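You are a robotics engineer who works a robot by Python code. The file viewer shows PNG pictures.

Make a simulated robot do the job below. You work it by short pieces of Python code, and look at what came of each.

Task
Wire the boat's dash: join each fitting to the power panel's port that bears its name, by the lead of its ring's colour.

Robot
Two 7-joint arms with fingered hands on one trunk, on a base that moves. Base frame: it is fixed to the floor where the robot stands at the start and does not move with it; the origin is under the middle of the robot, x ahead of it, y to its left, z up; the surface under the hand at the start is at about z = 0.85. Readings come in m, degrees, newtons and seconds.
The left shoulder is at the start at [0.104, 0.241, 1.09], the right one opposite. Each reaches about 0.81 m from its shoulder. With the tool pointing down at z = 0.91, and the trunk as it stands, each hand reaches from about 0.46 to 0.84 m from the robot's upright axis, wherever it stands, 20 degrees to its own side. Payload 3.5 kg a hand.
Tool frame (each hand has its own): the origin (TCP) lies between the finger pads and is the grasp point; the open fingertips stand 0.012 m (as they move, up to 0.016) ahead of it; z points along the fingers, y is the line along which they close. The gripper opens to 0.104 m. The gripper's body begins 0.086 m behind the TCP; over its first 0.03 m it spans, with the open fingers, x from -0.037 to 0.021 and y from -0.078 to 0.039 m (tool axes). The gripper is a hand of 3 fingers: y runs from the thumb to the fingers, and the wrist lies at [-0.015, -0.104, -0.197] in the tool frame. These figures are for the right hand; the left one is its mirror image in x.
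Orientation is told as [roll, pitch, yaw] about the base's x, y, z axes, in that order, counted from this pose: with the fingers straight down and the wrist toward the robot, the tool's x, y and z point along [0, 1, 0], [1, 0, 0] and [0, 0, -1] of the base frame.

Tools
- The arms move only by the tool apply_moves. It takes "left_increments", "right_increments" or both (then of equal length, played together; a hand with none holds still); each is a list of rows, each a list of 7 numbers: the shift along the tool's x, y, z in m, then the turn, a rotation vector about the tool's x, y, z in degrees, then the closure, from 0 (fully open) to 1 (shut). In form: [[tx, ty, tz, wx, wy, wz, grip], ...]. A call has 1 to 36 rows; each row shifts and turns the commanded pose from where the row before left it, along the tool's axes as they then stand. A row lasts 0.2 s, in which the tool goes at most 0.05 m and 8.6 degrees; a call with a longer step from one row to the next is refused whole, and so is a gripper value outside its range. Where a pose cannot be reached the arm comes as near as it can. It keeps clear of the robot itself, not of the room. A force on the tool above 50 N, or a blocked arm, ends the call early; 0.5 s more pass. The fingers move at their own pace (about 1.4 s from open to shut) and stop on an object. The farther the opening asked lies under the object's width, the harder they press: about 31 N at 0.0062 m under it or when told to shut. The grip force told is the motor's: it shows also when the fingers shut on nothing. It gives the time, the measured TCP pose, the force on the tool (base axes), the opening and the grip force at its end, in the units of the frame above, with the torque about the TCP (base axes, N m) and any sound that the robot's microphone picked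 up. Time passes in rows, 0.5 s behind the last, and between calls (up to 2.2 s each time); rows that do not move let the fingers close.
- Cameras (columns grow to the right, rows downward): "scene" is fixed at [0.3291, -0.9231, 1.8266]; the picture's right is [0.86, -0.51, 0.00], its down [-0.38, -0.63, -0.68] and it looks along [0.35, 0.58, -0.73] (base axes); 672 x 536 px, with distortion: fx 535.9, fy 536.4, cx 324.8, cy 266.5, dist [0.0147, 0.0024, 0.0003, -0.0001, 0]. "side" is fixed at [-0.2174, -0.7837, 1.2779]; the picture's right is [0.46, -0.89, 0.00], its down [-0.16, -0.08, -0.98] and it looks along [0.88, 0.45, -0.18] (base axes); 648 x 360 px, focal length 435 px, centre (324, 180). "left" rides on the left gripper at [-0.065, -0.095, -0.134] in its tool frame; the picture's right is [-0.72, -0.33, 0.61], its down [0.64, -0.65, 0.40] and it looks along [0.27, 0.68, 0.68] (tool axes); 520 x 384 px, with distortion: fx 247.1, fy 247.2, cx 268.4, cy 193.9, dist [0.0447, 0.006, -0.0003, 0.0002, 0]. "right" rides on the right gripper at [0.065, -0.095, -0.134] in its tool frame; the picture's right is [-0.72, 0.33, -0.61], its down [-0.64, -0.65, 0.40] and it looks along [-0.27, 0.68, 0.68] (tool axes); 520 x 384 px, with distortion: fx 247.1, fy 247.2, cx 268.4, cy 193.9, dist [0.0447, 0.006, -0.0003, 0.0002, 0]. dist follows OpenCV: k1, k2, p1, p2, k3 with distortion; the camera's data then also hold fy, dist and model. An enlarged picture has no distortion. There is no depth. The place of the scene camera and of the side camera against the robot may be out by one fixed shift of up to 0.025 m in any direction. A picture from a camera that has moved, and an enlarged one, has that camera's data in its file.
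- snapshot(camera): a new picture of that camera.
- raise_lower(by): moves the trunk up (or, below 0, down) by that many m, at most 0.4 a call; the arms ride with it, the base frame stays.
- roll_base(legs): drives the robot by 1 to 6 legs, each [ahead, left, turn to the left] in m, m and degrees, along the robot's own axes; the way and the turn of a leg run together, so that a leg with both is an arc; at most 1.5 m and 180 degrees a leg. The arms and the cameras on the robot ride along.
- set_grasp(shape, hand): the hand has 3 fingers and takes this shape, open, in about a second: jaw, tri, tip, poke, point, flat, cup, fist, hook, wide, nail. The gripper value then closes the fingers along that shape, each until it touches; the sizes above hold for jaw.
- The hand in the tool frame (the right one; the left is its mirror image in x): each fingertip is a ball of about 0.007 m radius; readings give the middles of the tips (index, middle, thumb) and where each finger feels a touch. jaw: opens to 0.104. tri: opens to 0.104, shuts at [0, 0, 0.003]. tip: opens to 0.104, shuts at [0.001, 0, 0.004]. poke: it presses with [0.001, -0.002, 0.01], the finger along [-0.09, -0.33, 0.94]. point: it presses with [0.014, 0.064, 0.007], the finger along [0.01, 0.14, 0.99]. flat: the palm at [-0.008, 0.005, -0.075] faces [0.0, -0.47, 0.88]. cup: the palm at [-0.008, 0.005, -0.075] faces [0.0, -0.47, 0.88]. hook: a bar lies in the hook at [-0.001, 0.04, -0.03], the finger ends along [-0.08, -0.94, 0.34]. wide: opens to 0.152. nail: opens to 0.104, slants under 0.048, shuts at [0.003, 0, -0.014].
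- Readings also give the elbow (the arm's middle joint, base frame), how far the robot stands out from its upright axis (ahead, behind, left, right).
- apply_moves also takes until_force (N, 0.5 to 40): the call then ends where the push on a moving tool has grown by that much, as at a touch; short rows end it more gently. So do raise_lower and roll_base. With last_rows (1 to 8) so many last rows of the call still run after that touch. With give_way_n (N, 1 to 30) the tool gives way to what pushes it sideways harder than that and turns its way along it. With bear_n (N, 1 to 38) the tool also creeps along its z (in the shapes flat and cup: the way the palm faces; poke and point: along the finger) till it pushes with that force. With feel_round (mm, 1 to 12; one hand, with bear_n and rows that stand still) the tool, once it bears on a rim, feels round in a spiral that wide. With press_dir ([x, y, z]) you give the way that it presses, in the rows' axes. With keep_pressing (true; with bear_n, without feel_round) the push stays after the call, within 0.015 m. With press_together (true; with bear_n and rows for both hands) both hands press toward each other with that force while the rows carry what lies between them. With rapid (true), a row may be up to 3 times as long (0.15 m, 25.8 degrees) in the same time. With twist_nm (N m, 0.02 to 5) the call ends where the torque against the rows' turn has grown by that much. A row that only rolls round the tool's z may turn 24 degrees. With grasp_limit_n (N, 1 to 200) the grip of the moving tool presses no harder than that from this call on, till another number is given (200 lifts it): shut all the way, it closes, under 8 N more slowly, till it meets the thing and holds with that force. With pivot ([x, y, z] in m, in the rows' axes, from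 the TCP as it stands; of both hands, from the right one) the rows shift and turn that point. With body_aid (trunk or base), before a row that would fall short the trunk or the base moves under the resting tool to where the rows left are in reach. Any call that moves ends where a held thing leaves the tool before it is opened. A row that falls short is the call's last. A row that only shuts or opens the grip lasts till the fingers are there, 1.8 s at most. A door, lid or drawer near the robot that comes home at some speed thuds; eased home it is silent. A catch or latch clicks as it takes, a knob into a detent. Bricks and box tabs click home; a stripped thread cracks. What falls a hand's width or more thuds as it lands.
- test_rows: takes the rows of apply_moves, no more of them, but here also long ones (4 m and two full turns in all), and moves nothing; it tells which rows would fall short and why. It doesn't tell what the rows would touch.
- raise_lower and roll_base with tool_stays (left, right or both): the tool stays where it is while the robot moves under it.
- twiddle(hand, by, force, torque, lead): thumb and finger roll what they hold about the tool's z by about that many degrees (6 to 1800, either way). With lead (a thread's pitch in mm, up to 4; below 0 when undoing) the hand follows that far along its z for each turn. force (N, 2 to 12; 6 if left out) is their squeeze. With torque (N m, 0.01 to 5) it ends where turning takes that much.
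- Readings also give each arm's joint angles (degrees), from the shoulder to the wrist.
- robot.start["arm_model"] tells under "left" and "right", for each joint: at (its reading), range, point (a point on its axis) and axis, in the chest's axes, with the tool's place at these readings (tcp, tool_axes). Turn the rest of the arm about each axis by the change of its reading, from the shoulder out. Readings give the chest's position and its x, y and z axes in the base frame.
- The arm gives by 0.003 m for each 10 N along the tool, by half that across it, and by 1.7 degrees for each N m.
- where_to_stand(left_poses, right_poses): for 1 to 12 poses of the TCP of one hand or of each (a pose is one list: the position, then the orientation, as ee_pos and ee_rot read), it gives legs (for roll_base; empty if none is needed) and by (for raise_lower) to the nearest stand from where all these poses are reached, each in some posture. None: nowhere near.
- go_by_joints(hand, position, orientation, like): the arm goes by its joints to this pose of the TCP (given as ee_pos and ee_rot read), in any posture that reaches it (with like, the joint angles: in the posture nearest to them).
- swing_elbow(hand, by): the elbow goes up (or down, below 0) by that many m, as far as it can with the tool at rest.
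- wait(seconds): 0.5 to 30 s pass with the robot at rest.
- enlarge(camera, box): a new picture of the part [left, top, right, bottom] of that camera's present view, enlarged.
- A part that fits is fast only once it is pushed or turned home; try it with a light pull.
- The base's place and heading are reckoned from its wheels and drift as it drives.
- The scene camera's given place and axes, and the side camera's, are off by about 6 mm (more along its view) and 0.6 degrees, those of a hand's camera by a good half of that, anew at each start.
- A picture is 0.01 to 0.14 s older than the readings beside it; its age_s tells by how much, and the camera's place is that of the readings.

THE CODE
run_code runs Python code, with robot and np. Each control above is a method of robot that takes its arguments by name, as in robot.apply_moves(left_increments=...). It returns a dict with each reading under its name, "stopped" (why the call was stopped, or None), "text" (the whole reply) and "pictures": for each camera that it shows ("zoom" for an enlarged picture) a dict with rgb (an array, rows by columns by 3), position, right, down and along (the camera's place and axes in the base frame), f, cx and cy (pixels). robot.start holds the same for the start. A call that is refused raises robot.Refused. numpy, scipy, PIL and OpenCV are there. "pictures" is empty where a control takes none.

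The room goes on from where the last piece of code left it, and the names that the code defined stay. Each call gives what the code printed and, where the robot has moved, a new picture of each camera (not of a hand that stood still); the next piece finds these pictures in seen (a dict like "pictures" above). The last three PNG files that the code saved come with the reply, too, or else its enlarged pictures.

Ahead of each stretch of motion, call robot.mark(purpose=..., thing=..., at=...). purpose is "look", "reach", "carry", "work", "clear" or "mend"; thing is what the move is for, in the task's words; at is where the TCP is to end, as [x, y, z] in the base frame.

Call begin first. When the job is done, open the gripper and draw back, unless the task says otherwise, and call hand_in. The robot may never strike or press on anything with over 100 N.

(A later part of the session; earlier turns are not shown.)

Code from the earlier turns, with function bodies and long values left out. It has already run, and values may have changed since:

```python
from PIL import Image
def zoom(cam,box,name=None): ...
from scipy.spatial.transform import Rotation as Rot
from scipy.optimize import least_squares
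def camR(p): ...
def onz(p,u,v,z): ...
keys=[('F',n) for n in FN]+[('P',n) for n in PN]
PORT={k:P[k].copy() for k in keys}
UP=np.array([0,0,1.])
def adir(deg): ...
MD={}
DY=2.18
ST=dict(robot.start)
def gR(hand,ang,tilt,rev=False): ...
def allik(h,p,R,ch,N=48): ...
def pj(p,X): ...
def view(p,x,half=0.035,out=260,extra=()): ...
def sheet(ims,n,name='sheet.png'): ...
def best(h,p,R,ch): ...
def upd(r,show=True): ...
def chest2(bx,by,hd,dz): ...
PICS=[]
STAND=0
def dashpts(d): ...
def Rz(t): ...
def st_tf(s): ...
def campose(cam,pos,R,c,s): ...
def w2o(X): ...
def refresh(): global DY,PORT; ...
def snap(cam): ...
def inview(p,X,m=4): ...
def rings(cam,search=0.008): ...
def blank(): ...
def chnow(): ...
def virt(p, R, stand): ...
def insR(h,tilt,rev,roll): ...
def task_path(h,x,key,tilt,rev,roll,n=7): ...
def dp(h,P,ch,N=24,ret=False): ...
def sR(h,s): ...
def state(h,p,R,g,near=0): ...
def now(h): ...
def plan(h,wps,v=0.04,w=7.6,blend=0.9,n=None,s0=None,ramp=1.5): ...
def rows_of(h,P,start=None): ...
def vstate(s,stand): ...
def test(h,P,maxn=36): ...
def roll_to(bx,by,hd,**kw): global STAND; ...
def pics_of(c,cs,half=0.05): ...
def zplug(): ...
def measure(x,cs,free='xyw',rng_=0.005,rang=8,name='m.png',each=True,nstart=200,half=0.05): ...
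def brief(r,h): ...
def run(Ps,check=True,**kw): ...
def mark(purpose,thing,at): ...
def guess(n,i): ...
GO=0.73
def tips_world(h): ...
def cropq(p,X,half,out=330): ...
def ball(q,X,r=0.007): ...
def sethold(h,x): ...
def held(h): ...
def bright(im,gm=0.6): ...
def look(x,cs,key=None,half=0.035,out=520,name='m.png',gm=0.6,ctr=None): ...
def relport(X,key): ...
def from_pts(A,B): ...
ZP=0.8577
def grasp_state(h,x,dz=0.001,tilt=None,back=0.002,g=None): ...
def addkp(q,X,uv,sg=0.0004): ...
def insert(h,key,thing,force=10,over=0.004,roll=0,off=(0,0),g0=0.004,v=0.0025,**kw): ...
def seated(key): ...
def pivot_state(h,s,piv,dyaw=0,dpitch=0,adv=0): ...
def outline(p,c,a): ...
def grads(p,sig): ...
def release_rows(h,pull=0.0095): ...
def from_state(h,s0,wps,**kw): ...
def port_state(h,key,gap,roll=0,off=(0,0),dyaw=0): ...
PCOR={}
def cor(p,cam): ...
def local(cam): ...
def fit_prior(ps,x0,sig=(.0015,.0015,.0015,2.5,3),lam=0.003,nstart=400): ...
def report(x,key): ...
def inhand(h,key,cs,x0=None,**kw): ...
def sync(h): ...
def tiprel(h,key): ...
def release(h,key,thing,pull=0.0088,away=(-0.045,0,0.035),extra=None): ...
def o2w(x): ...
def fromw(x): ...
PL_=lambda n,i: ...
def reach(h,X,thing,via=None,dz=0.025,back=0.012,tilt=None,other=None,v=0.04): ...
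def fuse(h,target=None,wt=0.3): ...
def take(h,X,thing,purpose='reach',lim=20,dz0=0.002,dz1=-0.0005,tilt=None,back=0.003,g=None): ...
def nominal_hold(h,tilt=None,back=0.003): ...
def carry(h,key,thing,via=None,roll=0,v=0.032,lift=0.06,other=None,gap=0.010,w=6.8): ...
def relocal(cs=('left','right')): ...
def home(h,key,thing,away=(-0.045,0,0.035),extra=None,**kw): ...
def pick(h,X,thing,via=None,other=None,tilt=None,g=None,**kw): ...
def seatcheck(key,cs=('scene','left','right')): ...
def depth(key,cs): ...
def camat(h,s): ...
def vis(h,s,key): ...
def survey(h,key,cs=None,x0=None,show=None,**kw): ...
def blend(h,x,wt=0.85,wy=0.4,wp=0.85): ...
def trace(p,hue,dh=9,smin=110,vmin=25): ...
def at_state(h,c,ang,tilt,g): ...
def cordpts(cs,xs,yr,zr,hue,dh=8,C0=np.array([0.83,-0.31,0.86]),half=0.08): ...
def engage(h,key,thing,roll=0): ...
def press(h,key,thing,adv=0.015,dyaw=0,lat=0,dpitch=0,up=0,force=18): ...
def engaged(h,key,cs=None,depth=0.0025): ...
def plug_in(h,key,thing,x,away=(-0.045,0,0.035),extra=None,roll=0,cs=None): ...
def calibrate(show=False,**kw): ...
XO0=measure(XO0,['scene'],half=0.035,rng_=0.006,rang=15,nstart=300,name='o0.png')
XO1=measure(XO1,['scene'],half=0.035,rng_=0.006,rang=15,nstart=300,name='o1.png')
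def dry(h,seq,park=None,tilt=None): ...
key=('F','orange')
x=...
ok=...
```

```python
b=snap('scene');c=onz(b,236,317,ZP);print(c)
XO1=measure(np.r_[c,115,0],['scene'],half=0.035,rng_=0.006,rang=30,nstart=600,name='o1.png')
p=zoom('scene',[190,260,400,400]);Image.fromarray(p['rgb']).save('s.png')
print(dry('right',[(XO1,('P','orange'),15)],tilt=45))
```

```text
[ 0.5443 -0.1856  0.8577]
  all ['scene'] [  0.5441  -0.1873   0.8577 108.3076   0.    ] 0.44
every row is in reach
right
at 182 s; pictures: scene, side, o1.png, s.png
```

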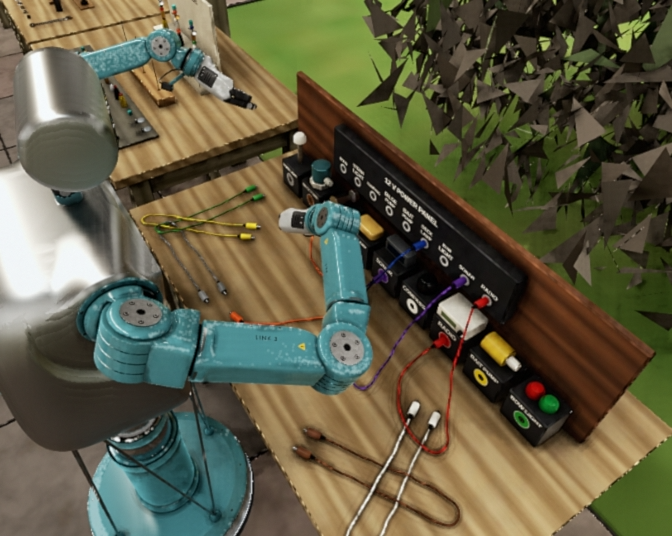

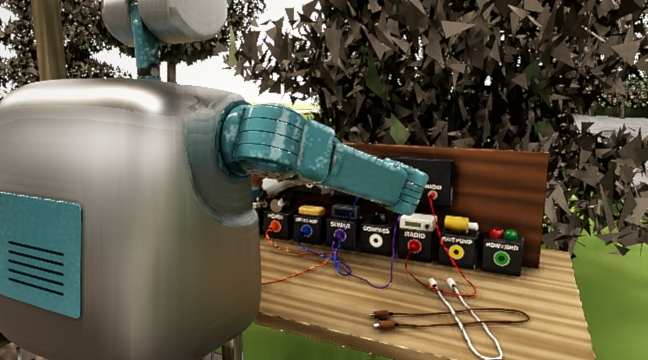

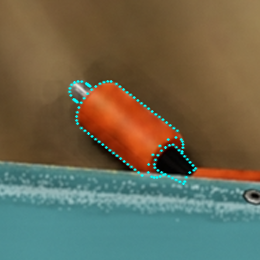

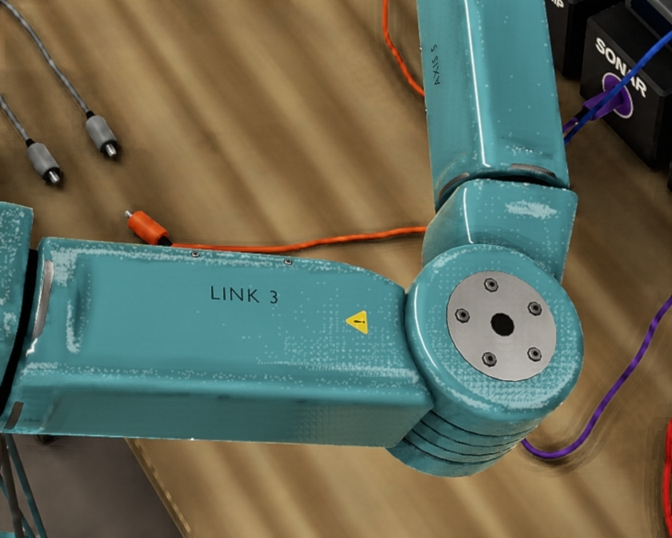

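```python
key=('P','orange')
if pick('right',XO1,'orange lead',via=[np.array([0.64,-0.19,0.98,80,45,0,GO])],tilt=45,lim=13,dz1=-0.001):
    r=carry('right',key,'orange lead',lift=0.07,gap=0.008,roll=15,v=0.028,w=6)
    x,qs=survey('right',key,show=['scene','left','right'])
```

```text
t=184.6 right [  0.547   -0.1987   0.8874 108.4     45.1      0.2      0.73  ] F [-0.2, 0.3, 0.6] open 0.0308 grip 0.0 elbow [0.5606, -0.5381, 1.0526] q [60.2, 29.4, -76.1, 99.0, -66.0, 87.6, 32.1]  
   >> ["right joints allow a turn about the tool's z of: [290.0, -150.0]"]
   target [  0.548   -0.2014   0.8855 108.3076  45.       0.       0.73  ]
  fuse right pic-read [ 0.3  0.3 -1.8] ('tgt-read', array([ 1. , -2.7, -1.9]))
  own camera: along -1.5 across -0.1 yaw 0.0 score 0.58
t=186.6 right [  0.5465  -0.1931   0.8616 108.3     45.1      0.3      1.    ] F [-0.2, 1.4, 2.3] open 0.0103 grip 7.5 elbow [0.5581, -0.5277, 1.0429] q [58.3, 27.6, -77.6, 95.4, -68.2, 86.5, 29.4]  
   >> ["right joints allow a turn about the tool's z of: [290.0, -140.0]"]
   target [  0.5453  -0.1932   0.8595 108.3076  45.       0.       1.    ] [[0.0012, 0.0108, 0.0039], [-0.0083, -0.004, -0.0495], [0.0003, -0.0141, 0.0021]] [[0.0019, 0.0087, 0.0081], None, [0.0, -0.008, 0.0028]] [0.03, 0.09, -0.01]
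  fuse right pic-read [-0.6  1.5 -0.5] 
t=191.9 right [ 0.8858 -0.0278  1.0293  3.4    45.2    14.8     1.    ] F [-0.6, -0.2, -0.3] open 0.0102 grip 5.7 elbow [0.6143, -0.4097, 1.114] q [75.1, 4.7, -69.1, 71.5, -128.9, 33.5, 144.7]  
   >> ["right joints allow a turn about the tool's z of: [20.0, -60.0]"]
   target [ 0.8889 -0.0274  1.028   3.1726 45.     14.9831  1.    ] [[0.0012, 0.0108, 0.0039], [-0.0091, -0.0025, -0.059], [0.0003, -0.0141, 0.0021]] [[0.0019, 0.0059, 0.0038], None, [0.0, -0.0078, 0.0034]]
  fuse right pic-read [ 0.9 -0.8 -0.5] ('tgt-read', array([ 3.1,  0.4, -1.3]))
  no local rings left
  local right 3 [-0.5 -0.2  0.2] [ 0.01  0.02 -0.02]
  prior
  tip [-9.9 -0.5  0.8] cone [-56.9  -1.4   0.7] yaw 1.1 pitch 0.2
  fit 0.29
  tip [-10.9  -1.2   0.7] cone [-57.9  -3.    0.6] yaw 2.3 pitch 0.2
at 192 s; pictures: scene, right, side, pre.png, m.png
```

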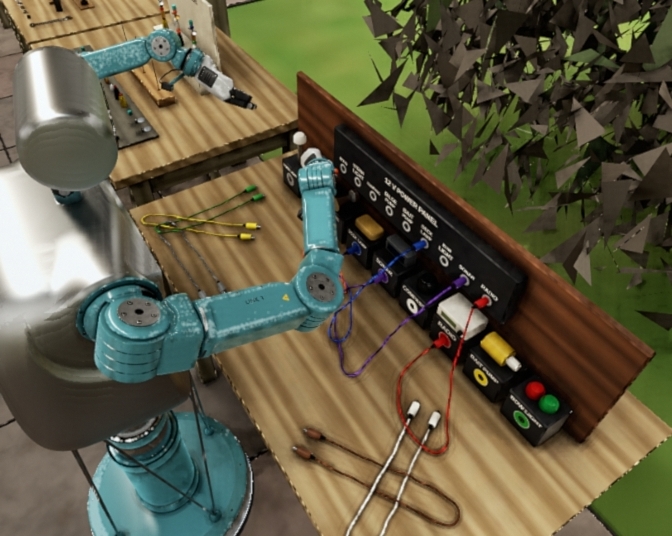

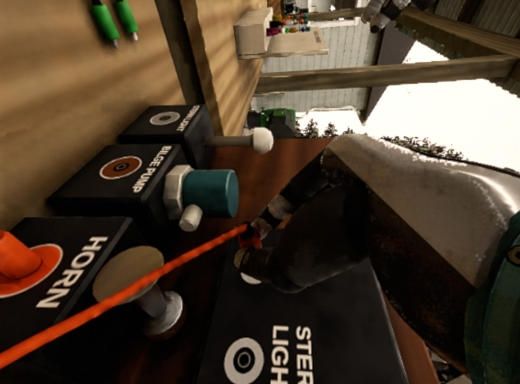

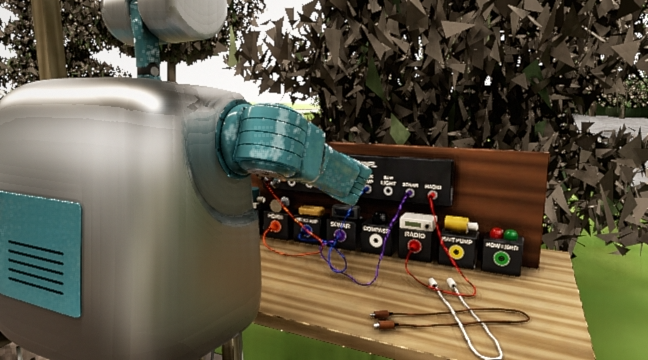

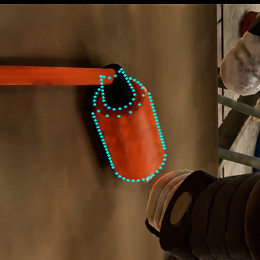

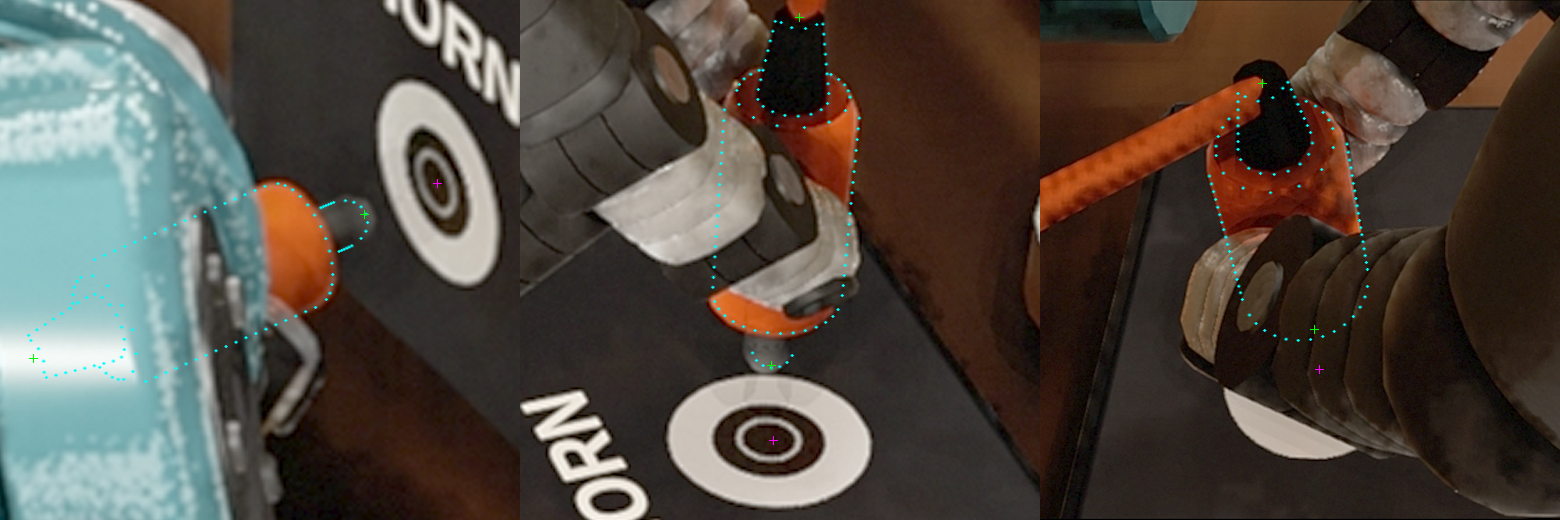

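```python
import inspect
print(now('right'),now('left'))
print(key)
```

```text
[ 0.8871 -0.028   1.0287  3.289  45.1568 14.8262  1.    ] [ 0.7822  0.1901  1.1412  4.9    50.2     0.1     0.73  ]
('P', 'orange')
at 192 s; pictures: none, as the robot has not moved
```

```python
fuse('right'); x,qs=survey('right',key,cs=['scene','left','right'],show=['scene','left','right'])
```

```text
fuse right pic-read [-0.4 -0.6  0.1] 
  no local rings left
  local right 3 [-0.5 -0.2  0.2] [ 0.01  0.02 -0.02]
  prior
  tip [-10.1  -0.8   0.9] cone [-57.1  -1.7   0.7] yaw 1.1 pitch 0.2
  fit 0.25
  tip [-10.7  -1.3   1.1] cone [-57.7  -3.1   0.4] yaw 2.1 pitch 0.9
at 192 s; pictures: m.png
```

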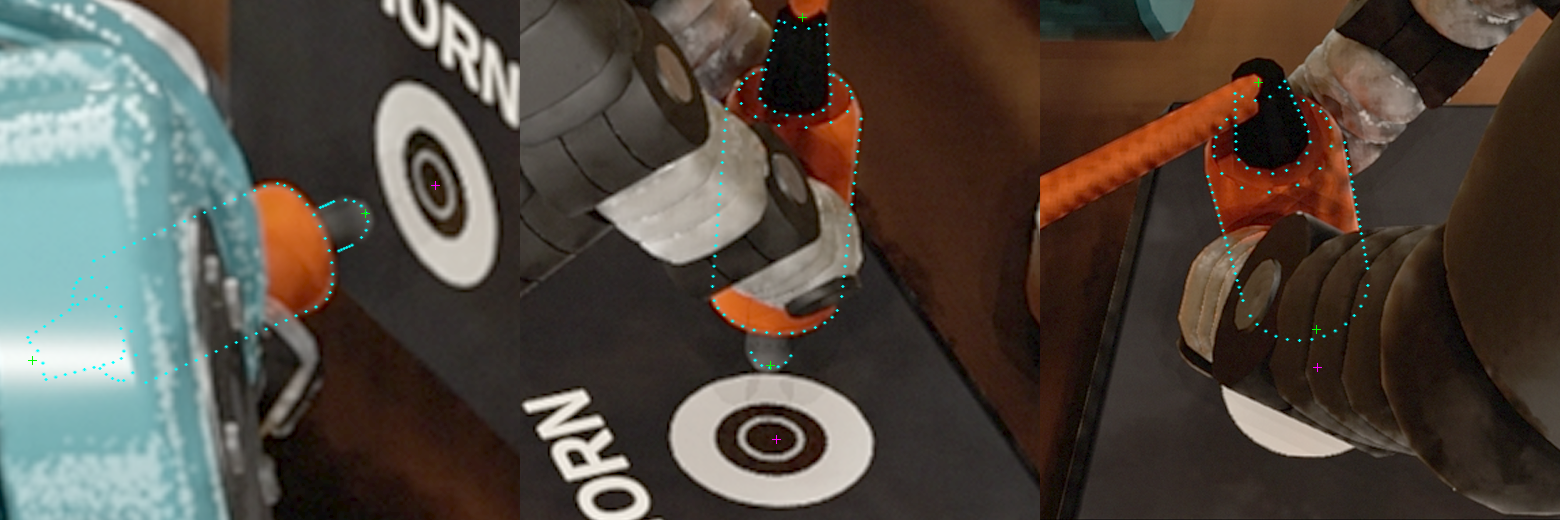

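```python
b=snap('left');print(b['raw'][0]);
for p in [p for p in PICS if p['cam']=='left'][-4:]: print(p['stand'],p['pos'],[keys[o[0]] for o in p['obs']])
print(STAND)
print(rings('left',0.012));print([keys[o[0]] for o in PICS[-1]['obs']])
x,qs=survey('right',key,cs=['scene','left','right'],show=['scene','left','right'])
from PIL import Image
Image.fromarray(b['rgb']).save('l.png')
```

```text
[0.6287 0.2719 1.1761]
2 [0.6288 0.272  1.1759] [('F', 'grey'), ('F', 'brown'), ('F', 'orange'), ('F', 'white'), ('P', 'orange'), ('P', 'grey'), ('P', 'white'), ('P', 'brown'), ('P', 'yellow'), ('P', 'green')]
2 [0.6287 0.2719 1.1761] [('F', 'grey'), ('F', 'brown'), ('F', 'orange'), ('P', 'orange'), ('P', 'grey'), ('P', 'white'), ('P', 'brown'), ('P', 'yellow'), ('P', 'green')]
2 [0.6287 0.2719 1.176 ] [('F', 'grey'), ('F', 'brown'), ('F', 'orange'), ('P', 'orange'), ('P', 'grey'), ('P', 'white'), ('P', 'brown'), ('P', 'yellow'), ('P', 'green')]
2 [0.6284 0.2718 1.1762] [('F', 'grey'), ('F', 'brown'), ('F', 'orange'), ('P', 'orange'), ('P', 'grey'), ('P', 'white'), ('P', 'brown'), ('P', 'yellow'), ('P', 'green')]
2
4
[('F', 'grey'), ('F', 'brown'), ('F', 'white'), ('P', 'orange')]
  local left 4 [-0.1  0.3 -0.2] [-0.    0.03  0.01]
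  local right 3 [-0.5 -0.2  0.2] [ 0.01  0.02 -0.03]
  prior
  tip [-10.1  -0.8   0.9] cone [-57.1  -1.7   0.7] yaw 1.1 pitch 0.2
  fit 0.26
  tip [-10.6  -1.3   1. ] cone [-57.6  -2.5   0.2] yaw 1.5 pitch 1.0
at 192 s; pictures: m.png, l.png
```

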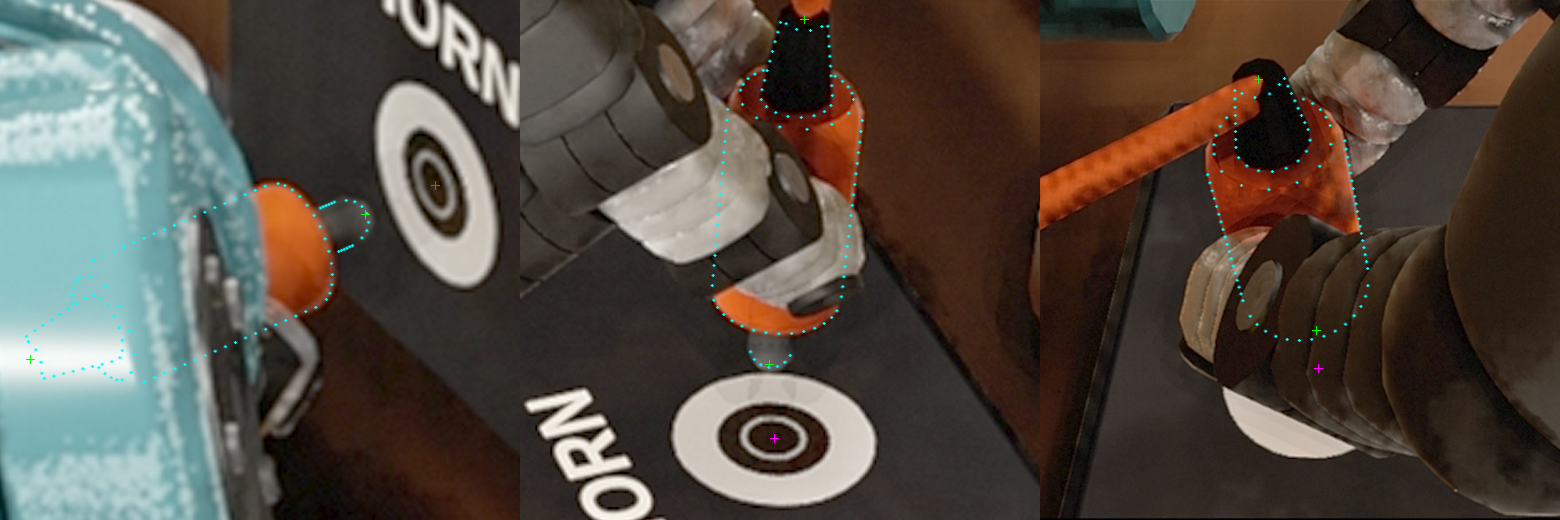

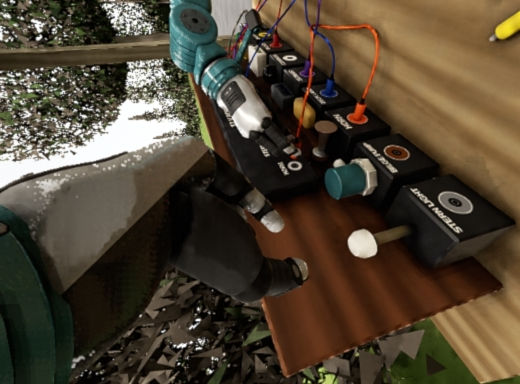

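```python
def local(cam):
    PCOR.pop(cam,None);b=snap(cam)
    same=[p for p in PICS if p['cam']==cam and p['stand']==STAND and np.allclose(p['pos'],b['raw'][0],atol=1e-5) and p['obs']]
    if not same: print('  no local rings',cam);return
    pic=same[-1]
    D=np.array([PORT[keys[o[0]]] for o in pic['obs']]);xy=np.array([o[1] for o in pic['obs']]);R=camR(b)
    def f(v):
        Xc=(D-b['position']-v[:3])@(R@Rot.from_rotvec(v[3:]).as_matrix().T).T
        return np.r_[((Xc[:,:2]-xy*Xc[:,2:])/0.00015).ravel(),v[:3]/0.0007,v[3:]/np.radians(0.12)]
    v=least_squares(f,np.zeros(6),x_scale=1e-3).x;PCOR[cam]=(b['raw'][0],v[:3],v[3:]);print('  local',cam,len(D),(v[:3]*1e3).round(1),np.degrees(v[3:]).round(2))
ok=plug_in('right',key,'orange lead',x,away=(-0.06,-0.02,0.06),roll=15,cs=['scene','left','right']);print(ok)
if ok: relocal();depth(key,['scene','left','right']);seatcheck(key)
```

```text
tip [-10.6  -1.2   1. ] cone [-57.5  -2.2   0.3] yaw 1.2 pitch 0.9
t=194.0 right [ 0.9011 -0.0248  1.0287  2.2    44.4    15.1     1.    ] F [-3.4, 0.0, 0.6] open 0.011 grip 12.7 elbow [0.6152, -0.3982, 1.121] q [76.2, 2.2, -68.9, 65.6, -125.2, 32.2, 141.3]  
   >> ["right joints allow a turn about the tool's z of: [20.0, -50.0]"]
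tip rel. port [3.7 1.3 0.5] [[0.0012, 0.0108, 0.0039], [-0.0091, -0.0025, -0.059], [0.001, -0.0143, 0.0033]] [-0.01, -0.02, 0.01]
  local left 4 [-0.1  0.3 -0.3] [-0.01  0.01  0.01]
  local right 3 [-0.4  0.2  1. ] [ 0.   -0.05  0.05]
  prior
  tip [2.5 0.  0. ] cone [-44.5   0.    0. ] yaw 0.0 pitch 0.0
  fit 0.24
  tip [ 2.1  1.2 -0.4] cone [-44.9   1.6  -1.5] yaw -0.5 pitch 1.4
t=195.8 right [ 0.9117 -0.0246  1.0304  3.5    43.1    14.9     1.    ] F [-15.5, -4.3, 1.6] open 0.0114 grip 19.9 elbow [0.6184, -0.3885, 1.13] q [78.1, 0.5, -68.7, 59.0, -114.0, 31.5, 130.5]  
   >> ["right joints allow a turn about the tool's z of: [30.0, -30.0]", 'heard: snap']
[-0.02, 0.08, -0.06] [[0.0032, 0.0098, 0.003], [-0.0091, -0.0025, -0.059], [0.0032, -0.0124, 0.0017]]
t=198.5 right [ 0.8494 -0.047   1.0885  3.4    43.5    15.      0.73  ] F [0.3, -0.4, 0.1] open 0.0273 grip 0.1 elbow [0.6203, -0.4429, 1.1341] q [79.2, 10.7, -66.8, 86.6, -129.1, 44.1, 153.9]  
   >> ["right joints allow a turn about the tool's z of: [20.0, -100.0]"]
  fuse right pic-read [-1.6 -0.4 -1. ] 
True
  local left 10 [ 0.   0.3 -0.2] [-0.01  0.04  0.01]
  local right 3 [ 0.5  0.  -0.2] [-0.   -0.05 -0.09]
('P', 'orange') ['scene', 'left', 'right'] 0.5  tip [9.1 0.3 0.2] cone [-37.9   0.1  -0.5] yaw 0.3 pitch 0.9
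at 199 s; pictures: scene, right, side, m.png, seat.png
```

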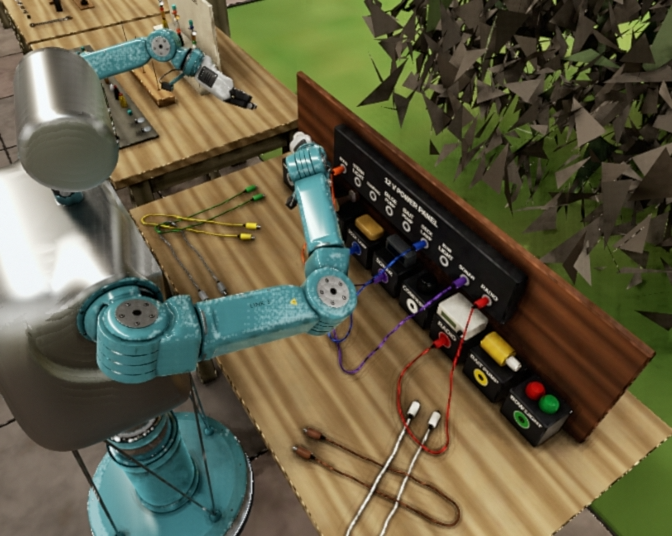

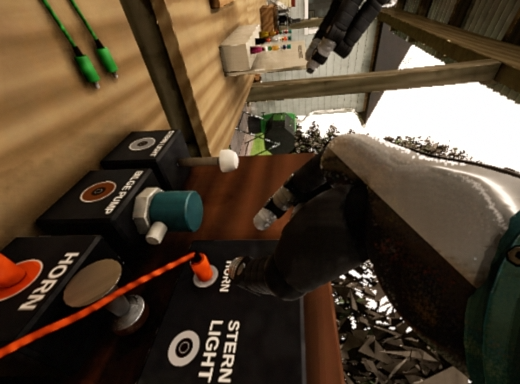

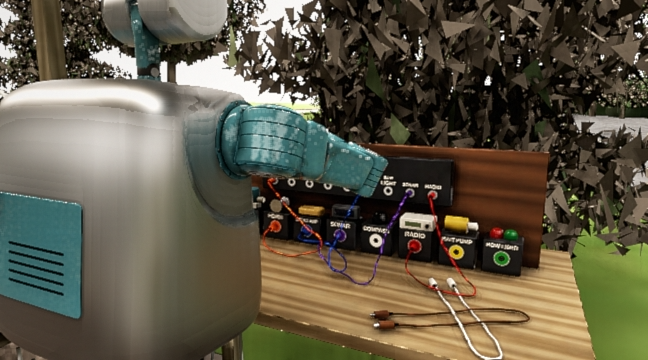

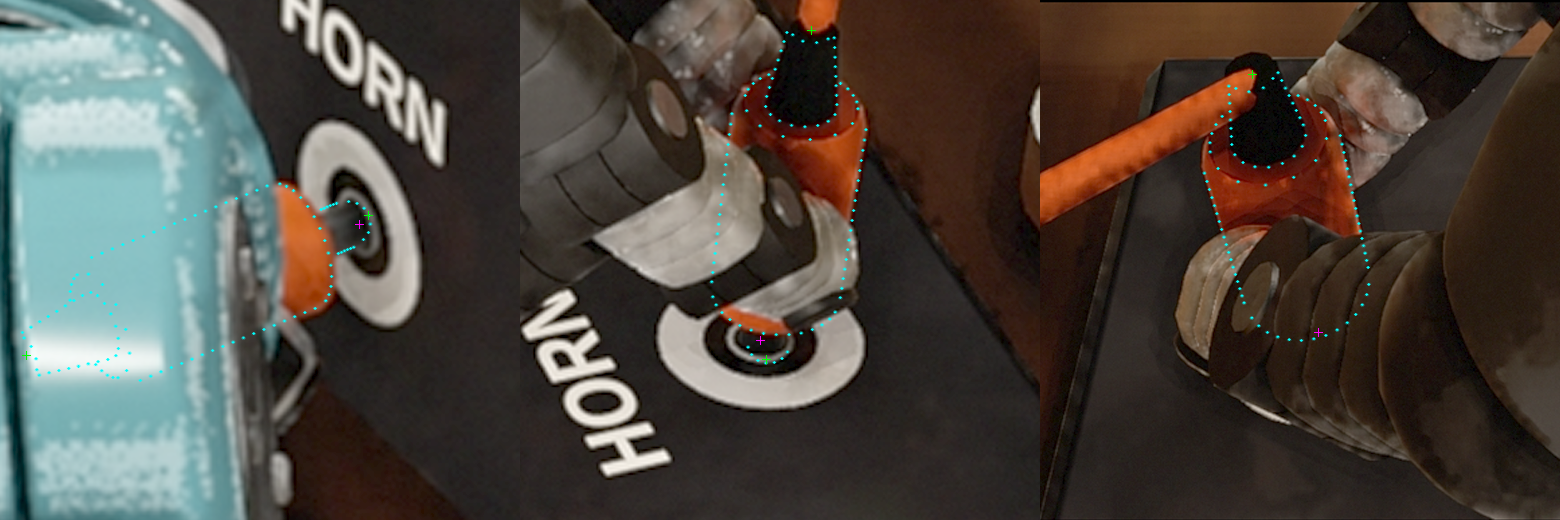

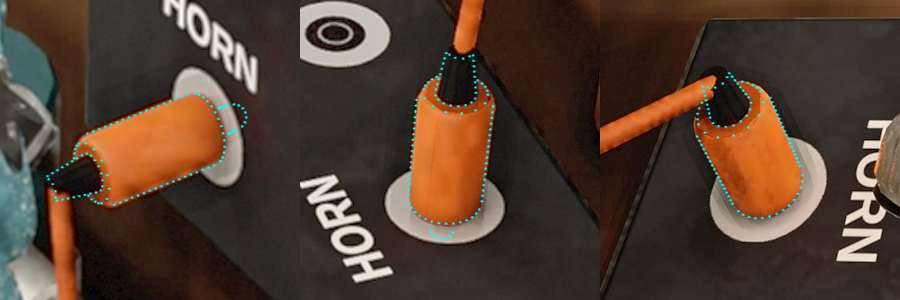

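```python
z1=zoom('scene',[270,340,520,536]);Image.fromarray(z1['rgb']).save('a.png')
z2=zoom('side',[240,170,560,360]);Image.fromarray(z2['rgb']).save('b.png')
z3=zoom('scene',[120,160,330,330]);Image.fromarray(z3['rgb']).save('c.png')
for n in ['brown','white','yellow','green','grey']:
    for i in (0,1): print(n,i,PL_(n,i))
print({k:PORT[k].round(3) for k in keys})
```

```text
brown 0 [  0.558   -0.5188   0.8577 125.5086   0.    ]
brown 1 [  0.5227  -0.5414   0.8577 121.7787   0.    ]
white 0 [ 0.7542 -0.5744  0.8577 31.0761  0.    ]
white 1 [ 0.7751 -0.6125  0.8577 28.7167  0.    ]
yellow 0 [  0.7063   0.0712   0.8577 -37.1884   0.    ]
yellow 1 [  0.6766   0.041    0.8577 -38.6229   0.    ]
green 0 [0.7696 0.2129 0.8577 5.7923 0.    ]
green 1 [0.7716 0.169  0.8577 2.8867 0.    ]
grey 0 [  0.5502  -0.0897   0.8577 -85.536    0.    ]
grey 1 [  0.5058  -0.0924   0.8577 -85.6222   0.    ]
{('F', 'grey'): array([0.869, 0.157, 0.892]), ('F', 'brown'): array([0.873, 0.049, 0.892]), ('F', 'orange'): array([ 0.877, -0.059,  0.892]), ('F', 'blue'): array([ 0.881, -0.167,  0.892]), ('F', 'purple'): array([ 0.885, -0.275,  0.892]), ('F', 'white'): array([ 0.889, -0.383,  0.892]), ('F', 'red'): array([ 0.893, -0.49 ,  0.892]), ('F', 'yellow'): array([ 0.897, -0.598,  0.892]), ('F', 'green'): array([ 0.901, -0.706,  0.892]), ('P', 'orange'): array([ 0.926, -0.025,  1.025]), ('P', 'grey'): array([ 0.928, -0.087,  1.025]), ('P', 'white'): array([ 0.93 , -0.149,  1.025]), ('P', 'brown'): array([ 0.933, -0.211,  1.025]), ('P', 'yellow'): array([ 0.935, -0.273,  1.025]), ('P', 'blue'): array([ 0.937, -0.335,  1.025]), ('P', 'green'): array([ 0.94 , -0.397,  1.025]), ('P', 'purple'): array([ 0.942, -0.459,  1.025]), ('P', 'red'): array([ 0.944, -0.52 ,  1.025])}
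at 199 s; pictures: a.png, b.png, c.png
```

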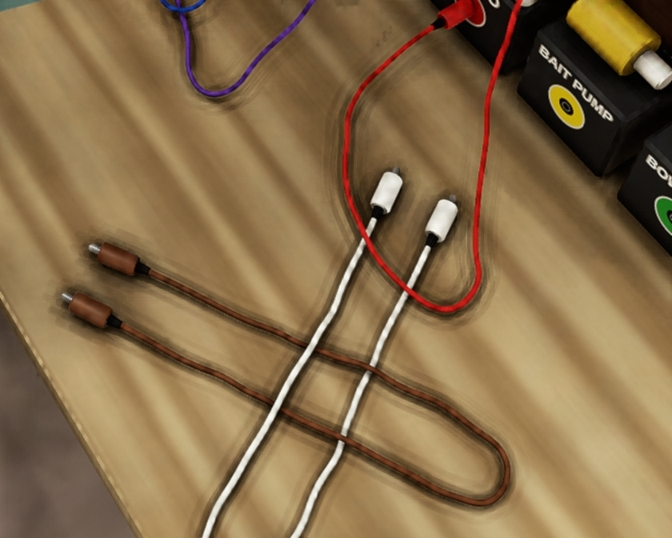

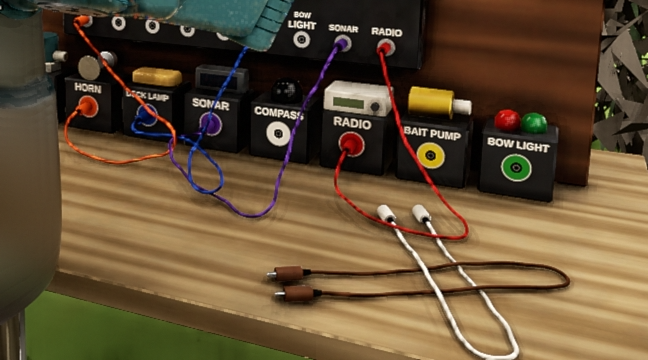

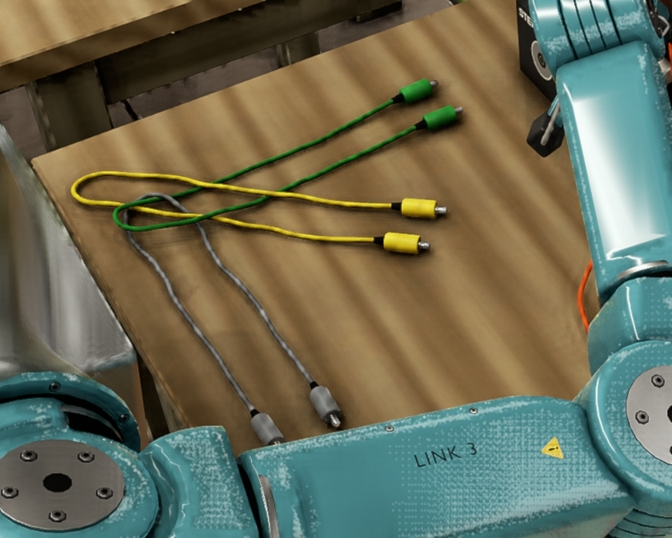

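```python
B0=measure(PL_('brown',0),['scene','side'],half=.035,rng_=.006,rang=10,nstart=200,name='a.png')
B1=measure(PL_('brown',1),['scene','side'],half=.035,rng_=.006,rang=10,nstart=200,name='b.png')
import time;t0=time.time()
for by in(-0.12,-0.182,-0.24,-0.30,-0.36):
    ch=chest2(0.262,by,2.1,0.12);row=[]
    for X in(B0,B1): row.append(best('right',X[:3],gR('right',X[3],45,False),ch)[:3])
    for k,ro in((('P','brown'),0),(('F','brown'),0),(('F','brown'),15),(('F','brown'),25),(('P','white'),15),(('F','white'),0),(('F','yellow'),0),(('F','green'),0)):
        s=np.r_[PORT[k]-adir(DY)*0.016,DY,45,ro,1];row.append(best('right',s[:3],sR('right',s),ch)[:3])
    print(by,row)
print(time.time()-t0)
```

```text
   scene [  0.5574  -0.5186   0.8577 125.5622   0.    ] 0.4
   side [  0.5561  -0.5193   0.8577 126.573    0.    ] 0.41
  all ['scene', 'side'] [  0.5573  -0.5187   0.8577 125.3667   0.    ] 0.36
   scene [  0.5222  -0.5414   0.8577 121.7772   0.    ] 0.39
   side [  0.5214  -0.5419   0.8577 121.7467   0.    ] 0.37
  all ['scene', 'side'] [  0.5221  -0.5415   0.8577 121.7228   0.    ] 0.36
-0.12 [' 19', ' 21', ' 56', ' 20', ' 26', ' 27', ' 57', ' 59', ' 29', 'non']
-0.182 [' 17', ' 19', ' 52', '  5', ' 12', ' 14', ' 48', ' 54', ' 54', 'non']
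-0.24 [' 22', ' 21', ' 43', 'non', 'non', 'non', ' 38', ' 52', ' 67', ' 33']
-0.3 [' 25', ' 27', ' 33', 'non', 'non', 'non', ' 27', ' 53', ' 65', ' 55']
-0.36 [' 27', ' 31', ' 21', 'non', 'non', 'non', ' 14', ' 53', ' 59', ' 68']
0.21088004112243652
at 199 s; pictures: a.png, b.png
```

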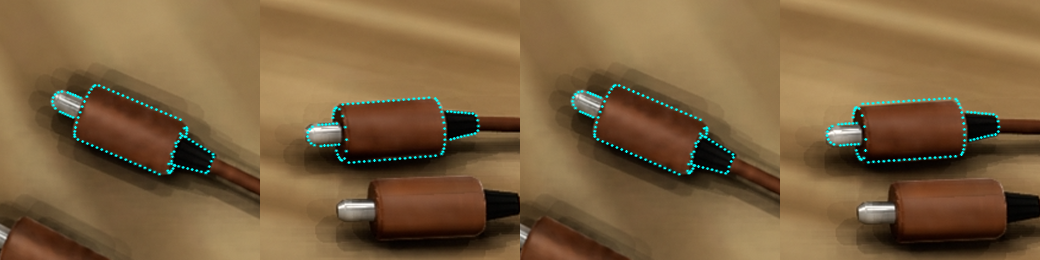

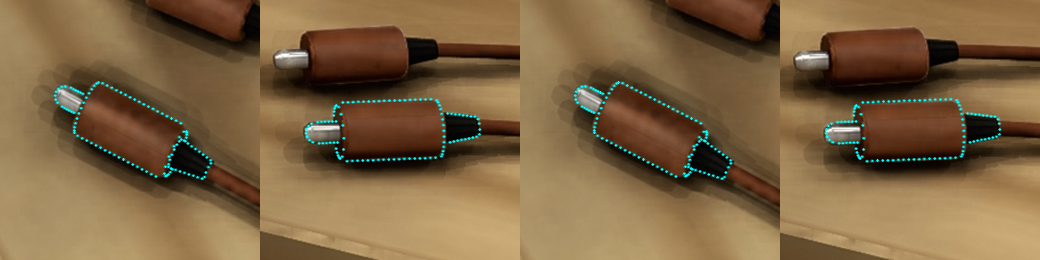

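```python
W0=PL_('white',0);W1=PL_('white',1);Y0=PL_('yellow',0);Y1=PL_('yellow',1)
jobs=[('right',B1,('P','brown'),0),('right',B0,('F','brown'),20),('right',W0,('F','white'),0),('right',W1,('P','white'),0),('left',Y0,('P','yellow'),-15),('right',Y0,('P','yellow'),0),('right',Y1,('F','yellow'),0)]
print(chnow(),ST['right_joint_angles'] if 'right_joint_angles' in ST else [k for k in ST])
for dz in(0.12,0.06):
  for by in(-0.06,-0.09,-0.12,-0.15,-0.182):
    ch=chest2(0.262,by,2.1,dz)
    print(dz,by,[round(dp(h,task_path(h,X,k,45,False,ro),ch,36)) for h,X,k,ro in jobs])
ch=chest2(0.262,-0.12,2.1,0.12)
for j in(0,1):
    h,X,k,ro=jobs[j];v,path=dp(h,task_path(h,X,k,45,False,ro),ch,36,ret=True);print(v);print(path.round())
print(MD['right']['lo'],MD['right']['hi'])
```

```text
(array([ 0.3019, -0.1812,  1.2152]), array([[ 0.9922, -0.0352,  0.1194],
       [ 0.035 ,  0.9994,  0.0042],
       [-0.1195,  0.    ,  0.9928]])) ['stopped', 'text', 'time', 'left_ee_pos', 'left_ee_rot', 'left_wrist_force', 'left_torque', 'left_opening', 'left_grip_force', 'left_shape', 'left_fingertips', 'left_joint angles', 'left_elbow', 'right_ee_pos', 'right_ee_rot', 'right_wrist_force', 'right_torque', 'right_opening', 'right_grip_force', 'right_shape', 'right_fingertips', 'right_joint angles', 'right_elbow', 'trunk travel left (down, up)', 'robot x, y, heading', 'stands out', 'chest position', 'chest axes', 'pictures', 'arm_model', 'the right hand was carried 0.067 m aside', "left joints allow a turn about the tool's z of", 'left_touch', 'stopped in row 11 (left hand)', 'stopped in row 8 (left hand)', 'heard', "right joints allow a turn about the tool's z of", 'right_touch', 'stopped in row 7 (left hand)']
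0.12 -0.06 [3, 4, -99, -99, 3, 13, -99]
0.12 -0.09 [3, 4, 22, -99, 12, 8, -99]
0.12 -0.12 [5, 9, 35, -99, 19, 1, 6]
0.12 -0.15 [8, 9, 41, 31, 25, -9, 0]
0.12 -0.182 [9, 11, 47, 36, 31, -9, -9]
0.06 -0.06 [12, -4, 20, -99, 9, 11, -99]
0.06 -0.09 [7, -5, 27, -99, 16, 6, 6]
0.06 -0.12 [0, 0, 33, 27, 22, 1, 4]
0.06 -0.15 [1, 1, 38, 33, 28, -9, -2]
0.06 -0.182 [3, 6, 36, 34, 31, -9, -9]
4.580996769004147
[[  90.   71. -122.   85.  -66.  102.  -37.]
 [ 116.   73. -142.   93.  -61.  106.  -34.]
 [ 112.   69. -135.   87.  -44.  101.  -19.]
 [ 102.   69. -117.   86.  -36.   93.    1.]
 [  97.   68. -107.   90.  -32.   76.   20.]
 [  79.   65.  -80.   96.  -45.   59.   47.]
 [  53.   45.  -37.  100.  -89.   63.   87.]
 [  61.   32.  -44.   96. -118.   59.  119.]
 [  69.   32.  -53.   87. -112.   53.  116.]]
9.030960451006914
[[  92.   63. -124.   81.  -63.  103.  -38.]
 [ 110.   65. -138.   88.  -58.  106.  -35.]
 [ 107.   56. -137.   85.  -37.   95.  -18.]
 [ 100.   52. -128.   85.  -24.   81.    1.]
 [ 103.   42. -136.   89.   -2.   58.    4.]
 [ 100.   33. -134.   92.   22.   34.    1.]
 [  84.   26. -110.   90.   32.    6.   -3.]
 [  66.    7.  -88.   75.    4.  -18.   16.]
 [  70.    4.  -91.   66.    6.  -12.   18.]]
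[ -66.  -23. -147.    2. -164. -115. -172.] [170. 147. 147. 144. 164. 115. 172.]
at 199 s; pictures: none, as the robot has not moved
```

```python
print(ST['right_joint angles'],now('right'))
def testpath(h,W,other=None,v=0.06,w=11):
    P=plan(h,W,blend=0,v=v,w=w);P=P[np.unique(np.round(np.linspace(0,len(P)-1,min(36,len(P)))).astype(int))];kw={h+'_increments':rows_of(h,P)}
    if other is not None:
        o='left' if h=='right' else 'right';kw[o+'_increments']=rows_of(o,plan(o,other,n=len(P)))
    try: return robot.test_rows(**kw)['text'].split('fingertips')[0]
    except Exception as e: return str(e)
def ikpath(h,W,ch=None,n=14,s0=None):
    P=plan(h,W,blend=0,n=n,s0=s0,ramp=1);v,path=dp(h,[(s[:3],sR(h,s)) for s in P],chnow() if ch is None else ch,36,ret=True);print('margin',v)
    if path is not None:
        for s,q in zip(P,path): print(s[:6].round(2),q.round())
nominal_hold('right',45)
g=grasp_state('right',B1,tilt=45);e=port_state('right',('P','brown'),0.008,0)
viaR=[[0.70,-0.33,1.06,50,45,0,GO],[0.60,-0.50,0.98,100,45,0,GO]]
viaC=[[0.545,-0.49,0.96,95,45,0,1],[0.63,-0.40,1.02,58,45,0,1]]
W=viaR+[g+[0,0,.05,0,0,0,0],g,g+[0,0,.035,0,0,0,0]]+viaC+[e+[-.055,0,0,0,0,0,0],e]
print(testpath('right',W));ikpath('right',W,n=24)
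print(vis('left',now('left'),('P','brown')))
```

```text
[79.2, 10.7, -66.8, 86.6, -129.1, 44.1, 153.9] [ 0.8485 -0.0472  1.0879  3.3797 43.5044 14.9271  0.73  ]
every row is in reach
right 
margin 11.735364456567163
[ 0.83 -0.09  1.08  9.75 43.71 12.89] [  71.   15.  -55.   94. -122.   52.  138.]
[ 0.8  -0.14  1.08 18.84 44.    9.98] [  72.   28.  -58.  102. -104.   51.  125.]
[ 0.77 -0.2   1.07 27.94 44.29  7.06] [ 83.  43. -73. 108. -79.  42. 107.]
[ 0.74 -0.25  1.07 37.03 44.58  4.15] [ 113.   52. -111.  110.  -36.   33.   67.]
[ 0.71 -0.31  1.06 46.13 44.88  1.24] [ 109.   62. -106.  111.  -36.   48.   56.]
[ 0.69 -0.35  1.05 56.85 45.    0.  ] [ 99.  68. -95. 109. -37.  65.  45.]
[ 0.66 -0.39  1.03 68.74 45.    0.  ] [ 107.   69. -108.  103.  -32.   76.   28.]
[ 0.64 -0.43  1.01 80.62 45.    0.  ] [ 114.   68. -122.   98.  -31.   87.   13.]
[ 0.61 -0.47  0.99 92.51 45.    0.  ] [ 104.   69. -112.   94.  -38.   99.    4.]
[  0.58  -0.51   0.97 104.39  45.     0.  ] [ 114.   67. -131.   93.  -42.  102.  -12.]
[  0.54  -0.53   0.93 116.28  45.     0.  ] [ 111.   68. -135.   97.  -52.  101.  -21.]
[  0.52  -0.55   0.88 121.72  45.     0.  ] [  99.   67. -129.   95.  -59.   98.  -27.]
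[  0.53  -0.54   0.9  118.89  45.     0.  ] [ 107.   69. -135.   98.  -55.   99.  -24.]
[  0.54  -0.52   0.93 107.    45.     0.  ] [  98.   76. -116.  101.  -52.  101.  -10.]
[ 0.54 -0.49  0.96 95.12 45.    0.  ] [ 70.  81. -80. 106. -49. 100.   5.]
[ 0.57 -0.46  0.98 83.23 45.    0.  ] [ 42.  78. -44. 109. -47.  97.  21.]
[ 0.6  -0.43  1.   71.35 45.    0.  ] [ 31.  74. -26. 112. -49.  91.  36.]
[ 0.63 -0.4   1.02 59.46 45.    0.  ] [ 23.  52.  -1. 116. -63.  98.  61.]
[ 0.67 -0.36  1.02 47.58 45.    0.  ] [ 28.  38.  -0. 118. -78.  99.  75.]
[ 0.71 -0.32  1.02 35.7  45.    0.  ] [ 33.  31.  -6. 118. -93.  93.  86.]
[ 0.76 -0.28  1.02 23.81 45.    0.  ] [  40.   31.  -19.  116. -105.   80.   99.]
[ 0.8  -0.24  1.03 11.93 45.    0.  ] [  48.   27.  -31.  112. -120.   72.  114.]
[ 0.85 -0.21  1.03  2.16 45.    0.  ] [  55.   20.  -38.  102. -133.   69.  124.]
[ 0.9  -0.21  1.03  2.16 45.    0.  ] [  62.   20.  -43.   89. -127.   62.  120.]
56
at 199 s; pictures: scene, side
```

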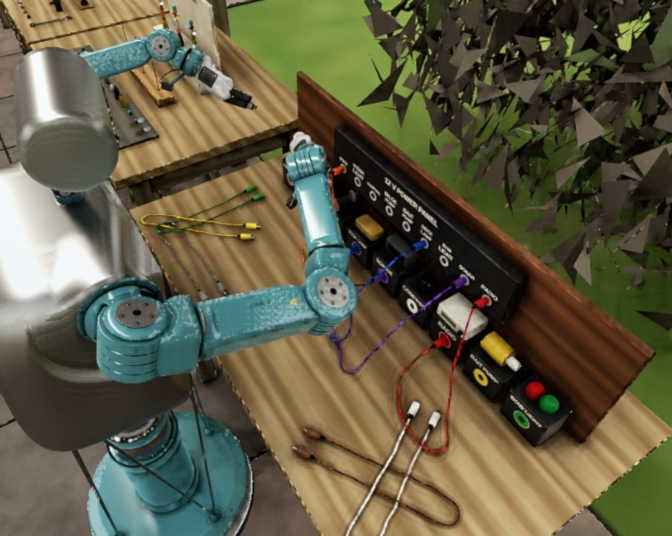

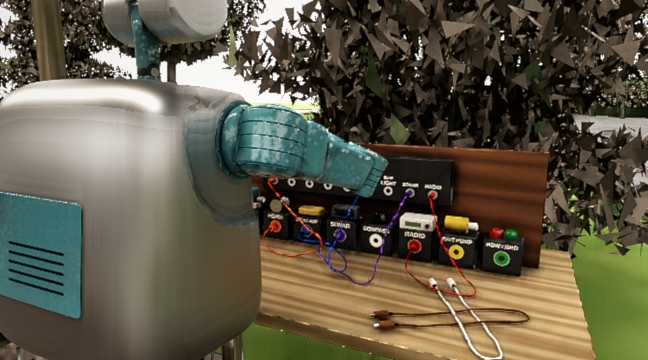

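```python
key=('P','brown');TILT=45
B1[:2]=B1[:2]
if pick('right',B1,'brown lead',via=[[0.72,-0.28,1.07,42,45,3,GO],[0.60,-0.49,0.985,100,45,0,GO]],tilt=45,lim=13,dz1=-0.001):
    carry('right',key,'brown lead',lift=.04,gap=.008,roll=0,via=[[0.54,-0.485,0.975,95,45,0,1],[0.63,-0.385,1.035,58,45,0,1]],v=0.03)
    x,qs=survey('right',key,cs=['scene','left','right'])
```

```text
t=202.9 right [  0.5321  -0.5539   0.8827 121.7     45.4      0.1      0.73  ] F [-0.1, 0.0, -0.5] open 0.0273 grip 0.2 elbow [0.4492, -0.6942, 1.1532] q [66.8, 70.7, -86.6, 91.6, -69.1, 111.8, -23.5]  
   >> ["right joints allow a turn about the tool's z of: [210.0, -140.0]"]
   target [  0.5292  -0.5543   0.8855 121.7228  45.       0.       0.73  ]
  fuse right pic-read [-1.9 -2.1  1.8] ('tgt-read', array([-2.9, -0.4,  2.8]))
  own camera: along 2.8 across 3.2 yaw -0.0 score 0.39
t=204.9 right [  0.5234  -0.5475   0.8613 121.7     44.8     -0.2      1.    ] F [-1.0, 0.0, 3.1] open 0.0111 grip 13.4 elbow [0.4504, -0.6895, 1.1454] q [64.1, 69.7, -87.4, 92.1, -70.4, 108.0, -23.0]  
   >> ["right joints allow a turn about the tool's z of: [220.0, -130.0]"]
   target [  0.5235  -0.5465   0.8595 121.7228  45.       0.       1.    ] [[-0.0003, 0.0123, 0.0044], [-0.0086, -0.0045, -0.0484], [0.0001, -0.0126, 0.0039]] [[0.0025, 0.0102, 0.0078], None, [0.0017, -0.0068, 0.0046]] [-0.01, 0.06, 0.03]
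  fuse right pic-read [ 0.4  0.9 -1.1] 
t=210.2 right [ 0.8937 -0.2098  1.0284  3.5    44.8     0.1     1.    ] F [0.3, 0.5, 0.2] open 0.012 grip 5.7 elbow [0.606, -0.5459, 1.1935] q [92.5, 31.9, -90.3, 89.1, -107.0, 32.8, 137.6]  
   >> ["right joints allow a turn about the tool's z of: [40.0, -270.0]"]
   target [ 0.8959 -0.2124  1.028   3.1647 45.      0.      1.    ] [[0.0012, 0.0123, 0.0043], [-0.0084, -0.0024, -0.059], [0.001, -0.0124, 0.0028]] [[0.0011, 0.0074, 0.0037], None, [0.0026, -0.0072, 0.0044]]
  fuse right pic-read [-0.7  0.7 -1.1] ('tgt-read', array([ 2.2, -2.6, -0.4]))
  no local rings left
  local right 1 [ 0.1 -0.1 -0.2] [-0.04  0.   -0.02]
  local left 6 [ 0.1  0.3 -0.2] [-0.    0.03  0.  ]
  local right 1 [ 0.1 -0.1 -0.2] [-0.05  0.   -0.02]
  prior
  tip [-9.8  2.4 -0.4] cone [-56.8   1.4  -0.3] yaw 1.2 pitch -0.1
  fit 0.12
  tip [-10.5   2.3  -0.3] cone [-57.1   3.2  -6.3] yaw -1.1 pitch 7.4
at 210 s; pictures: scene, right, side, pre.png, m.png
```

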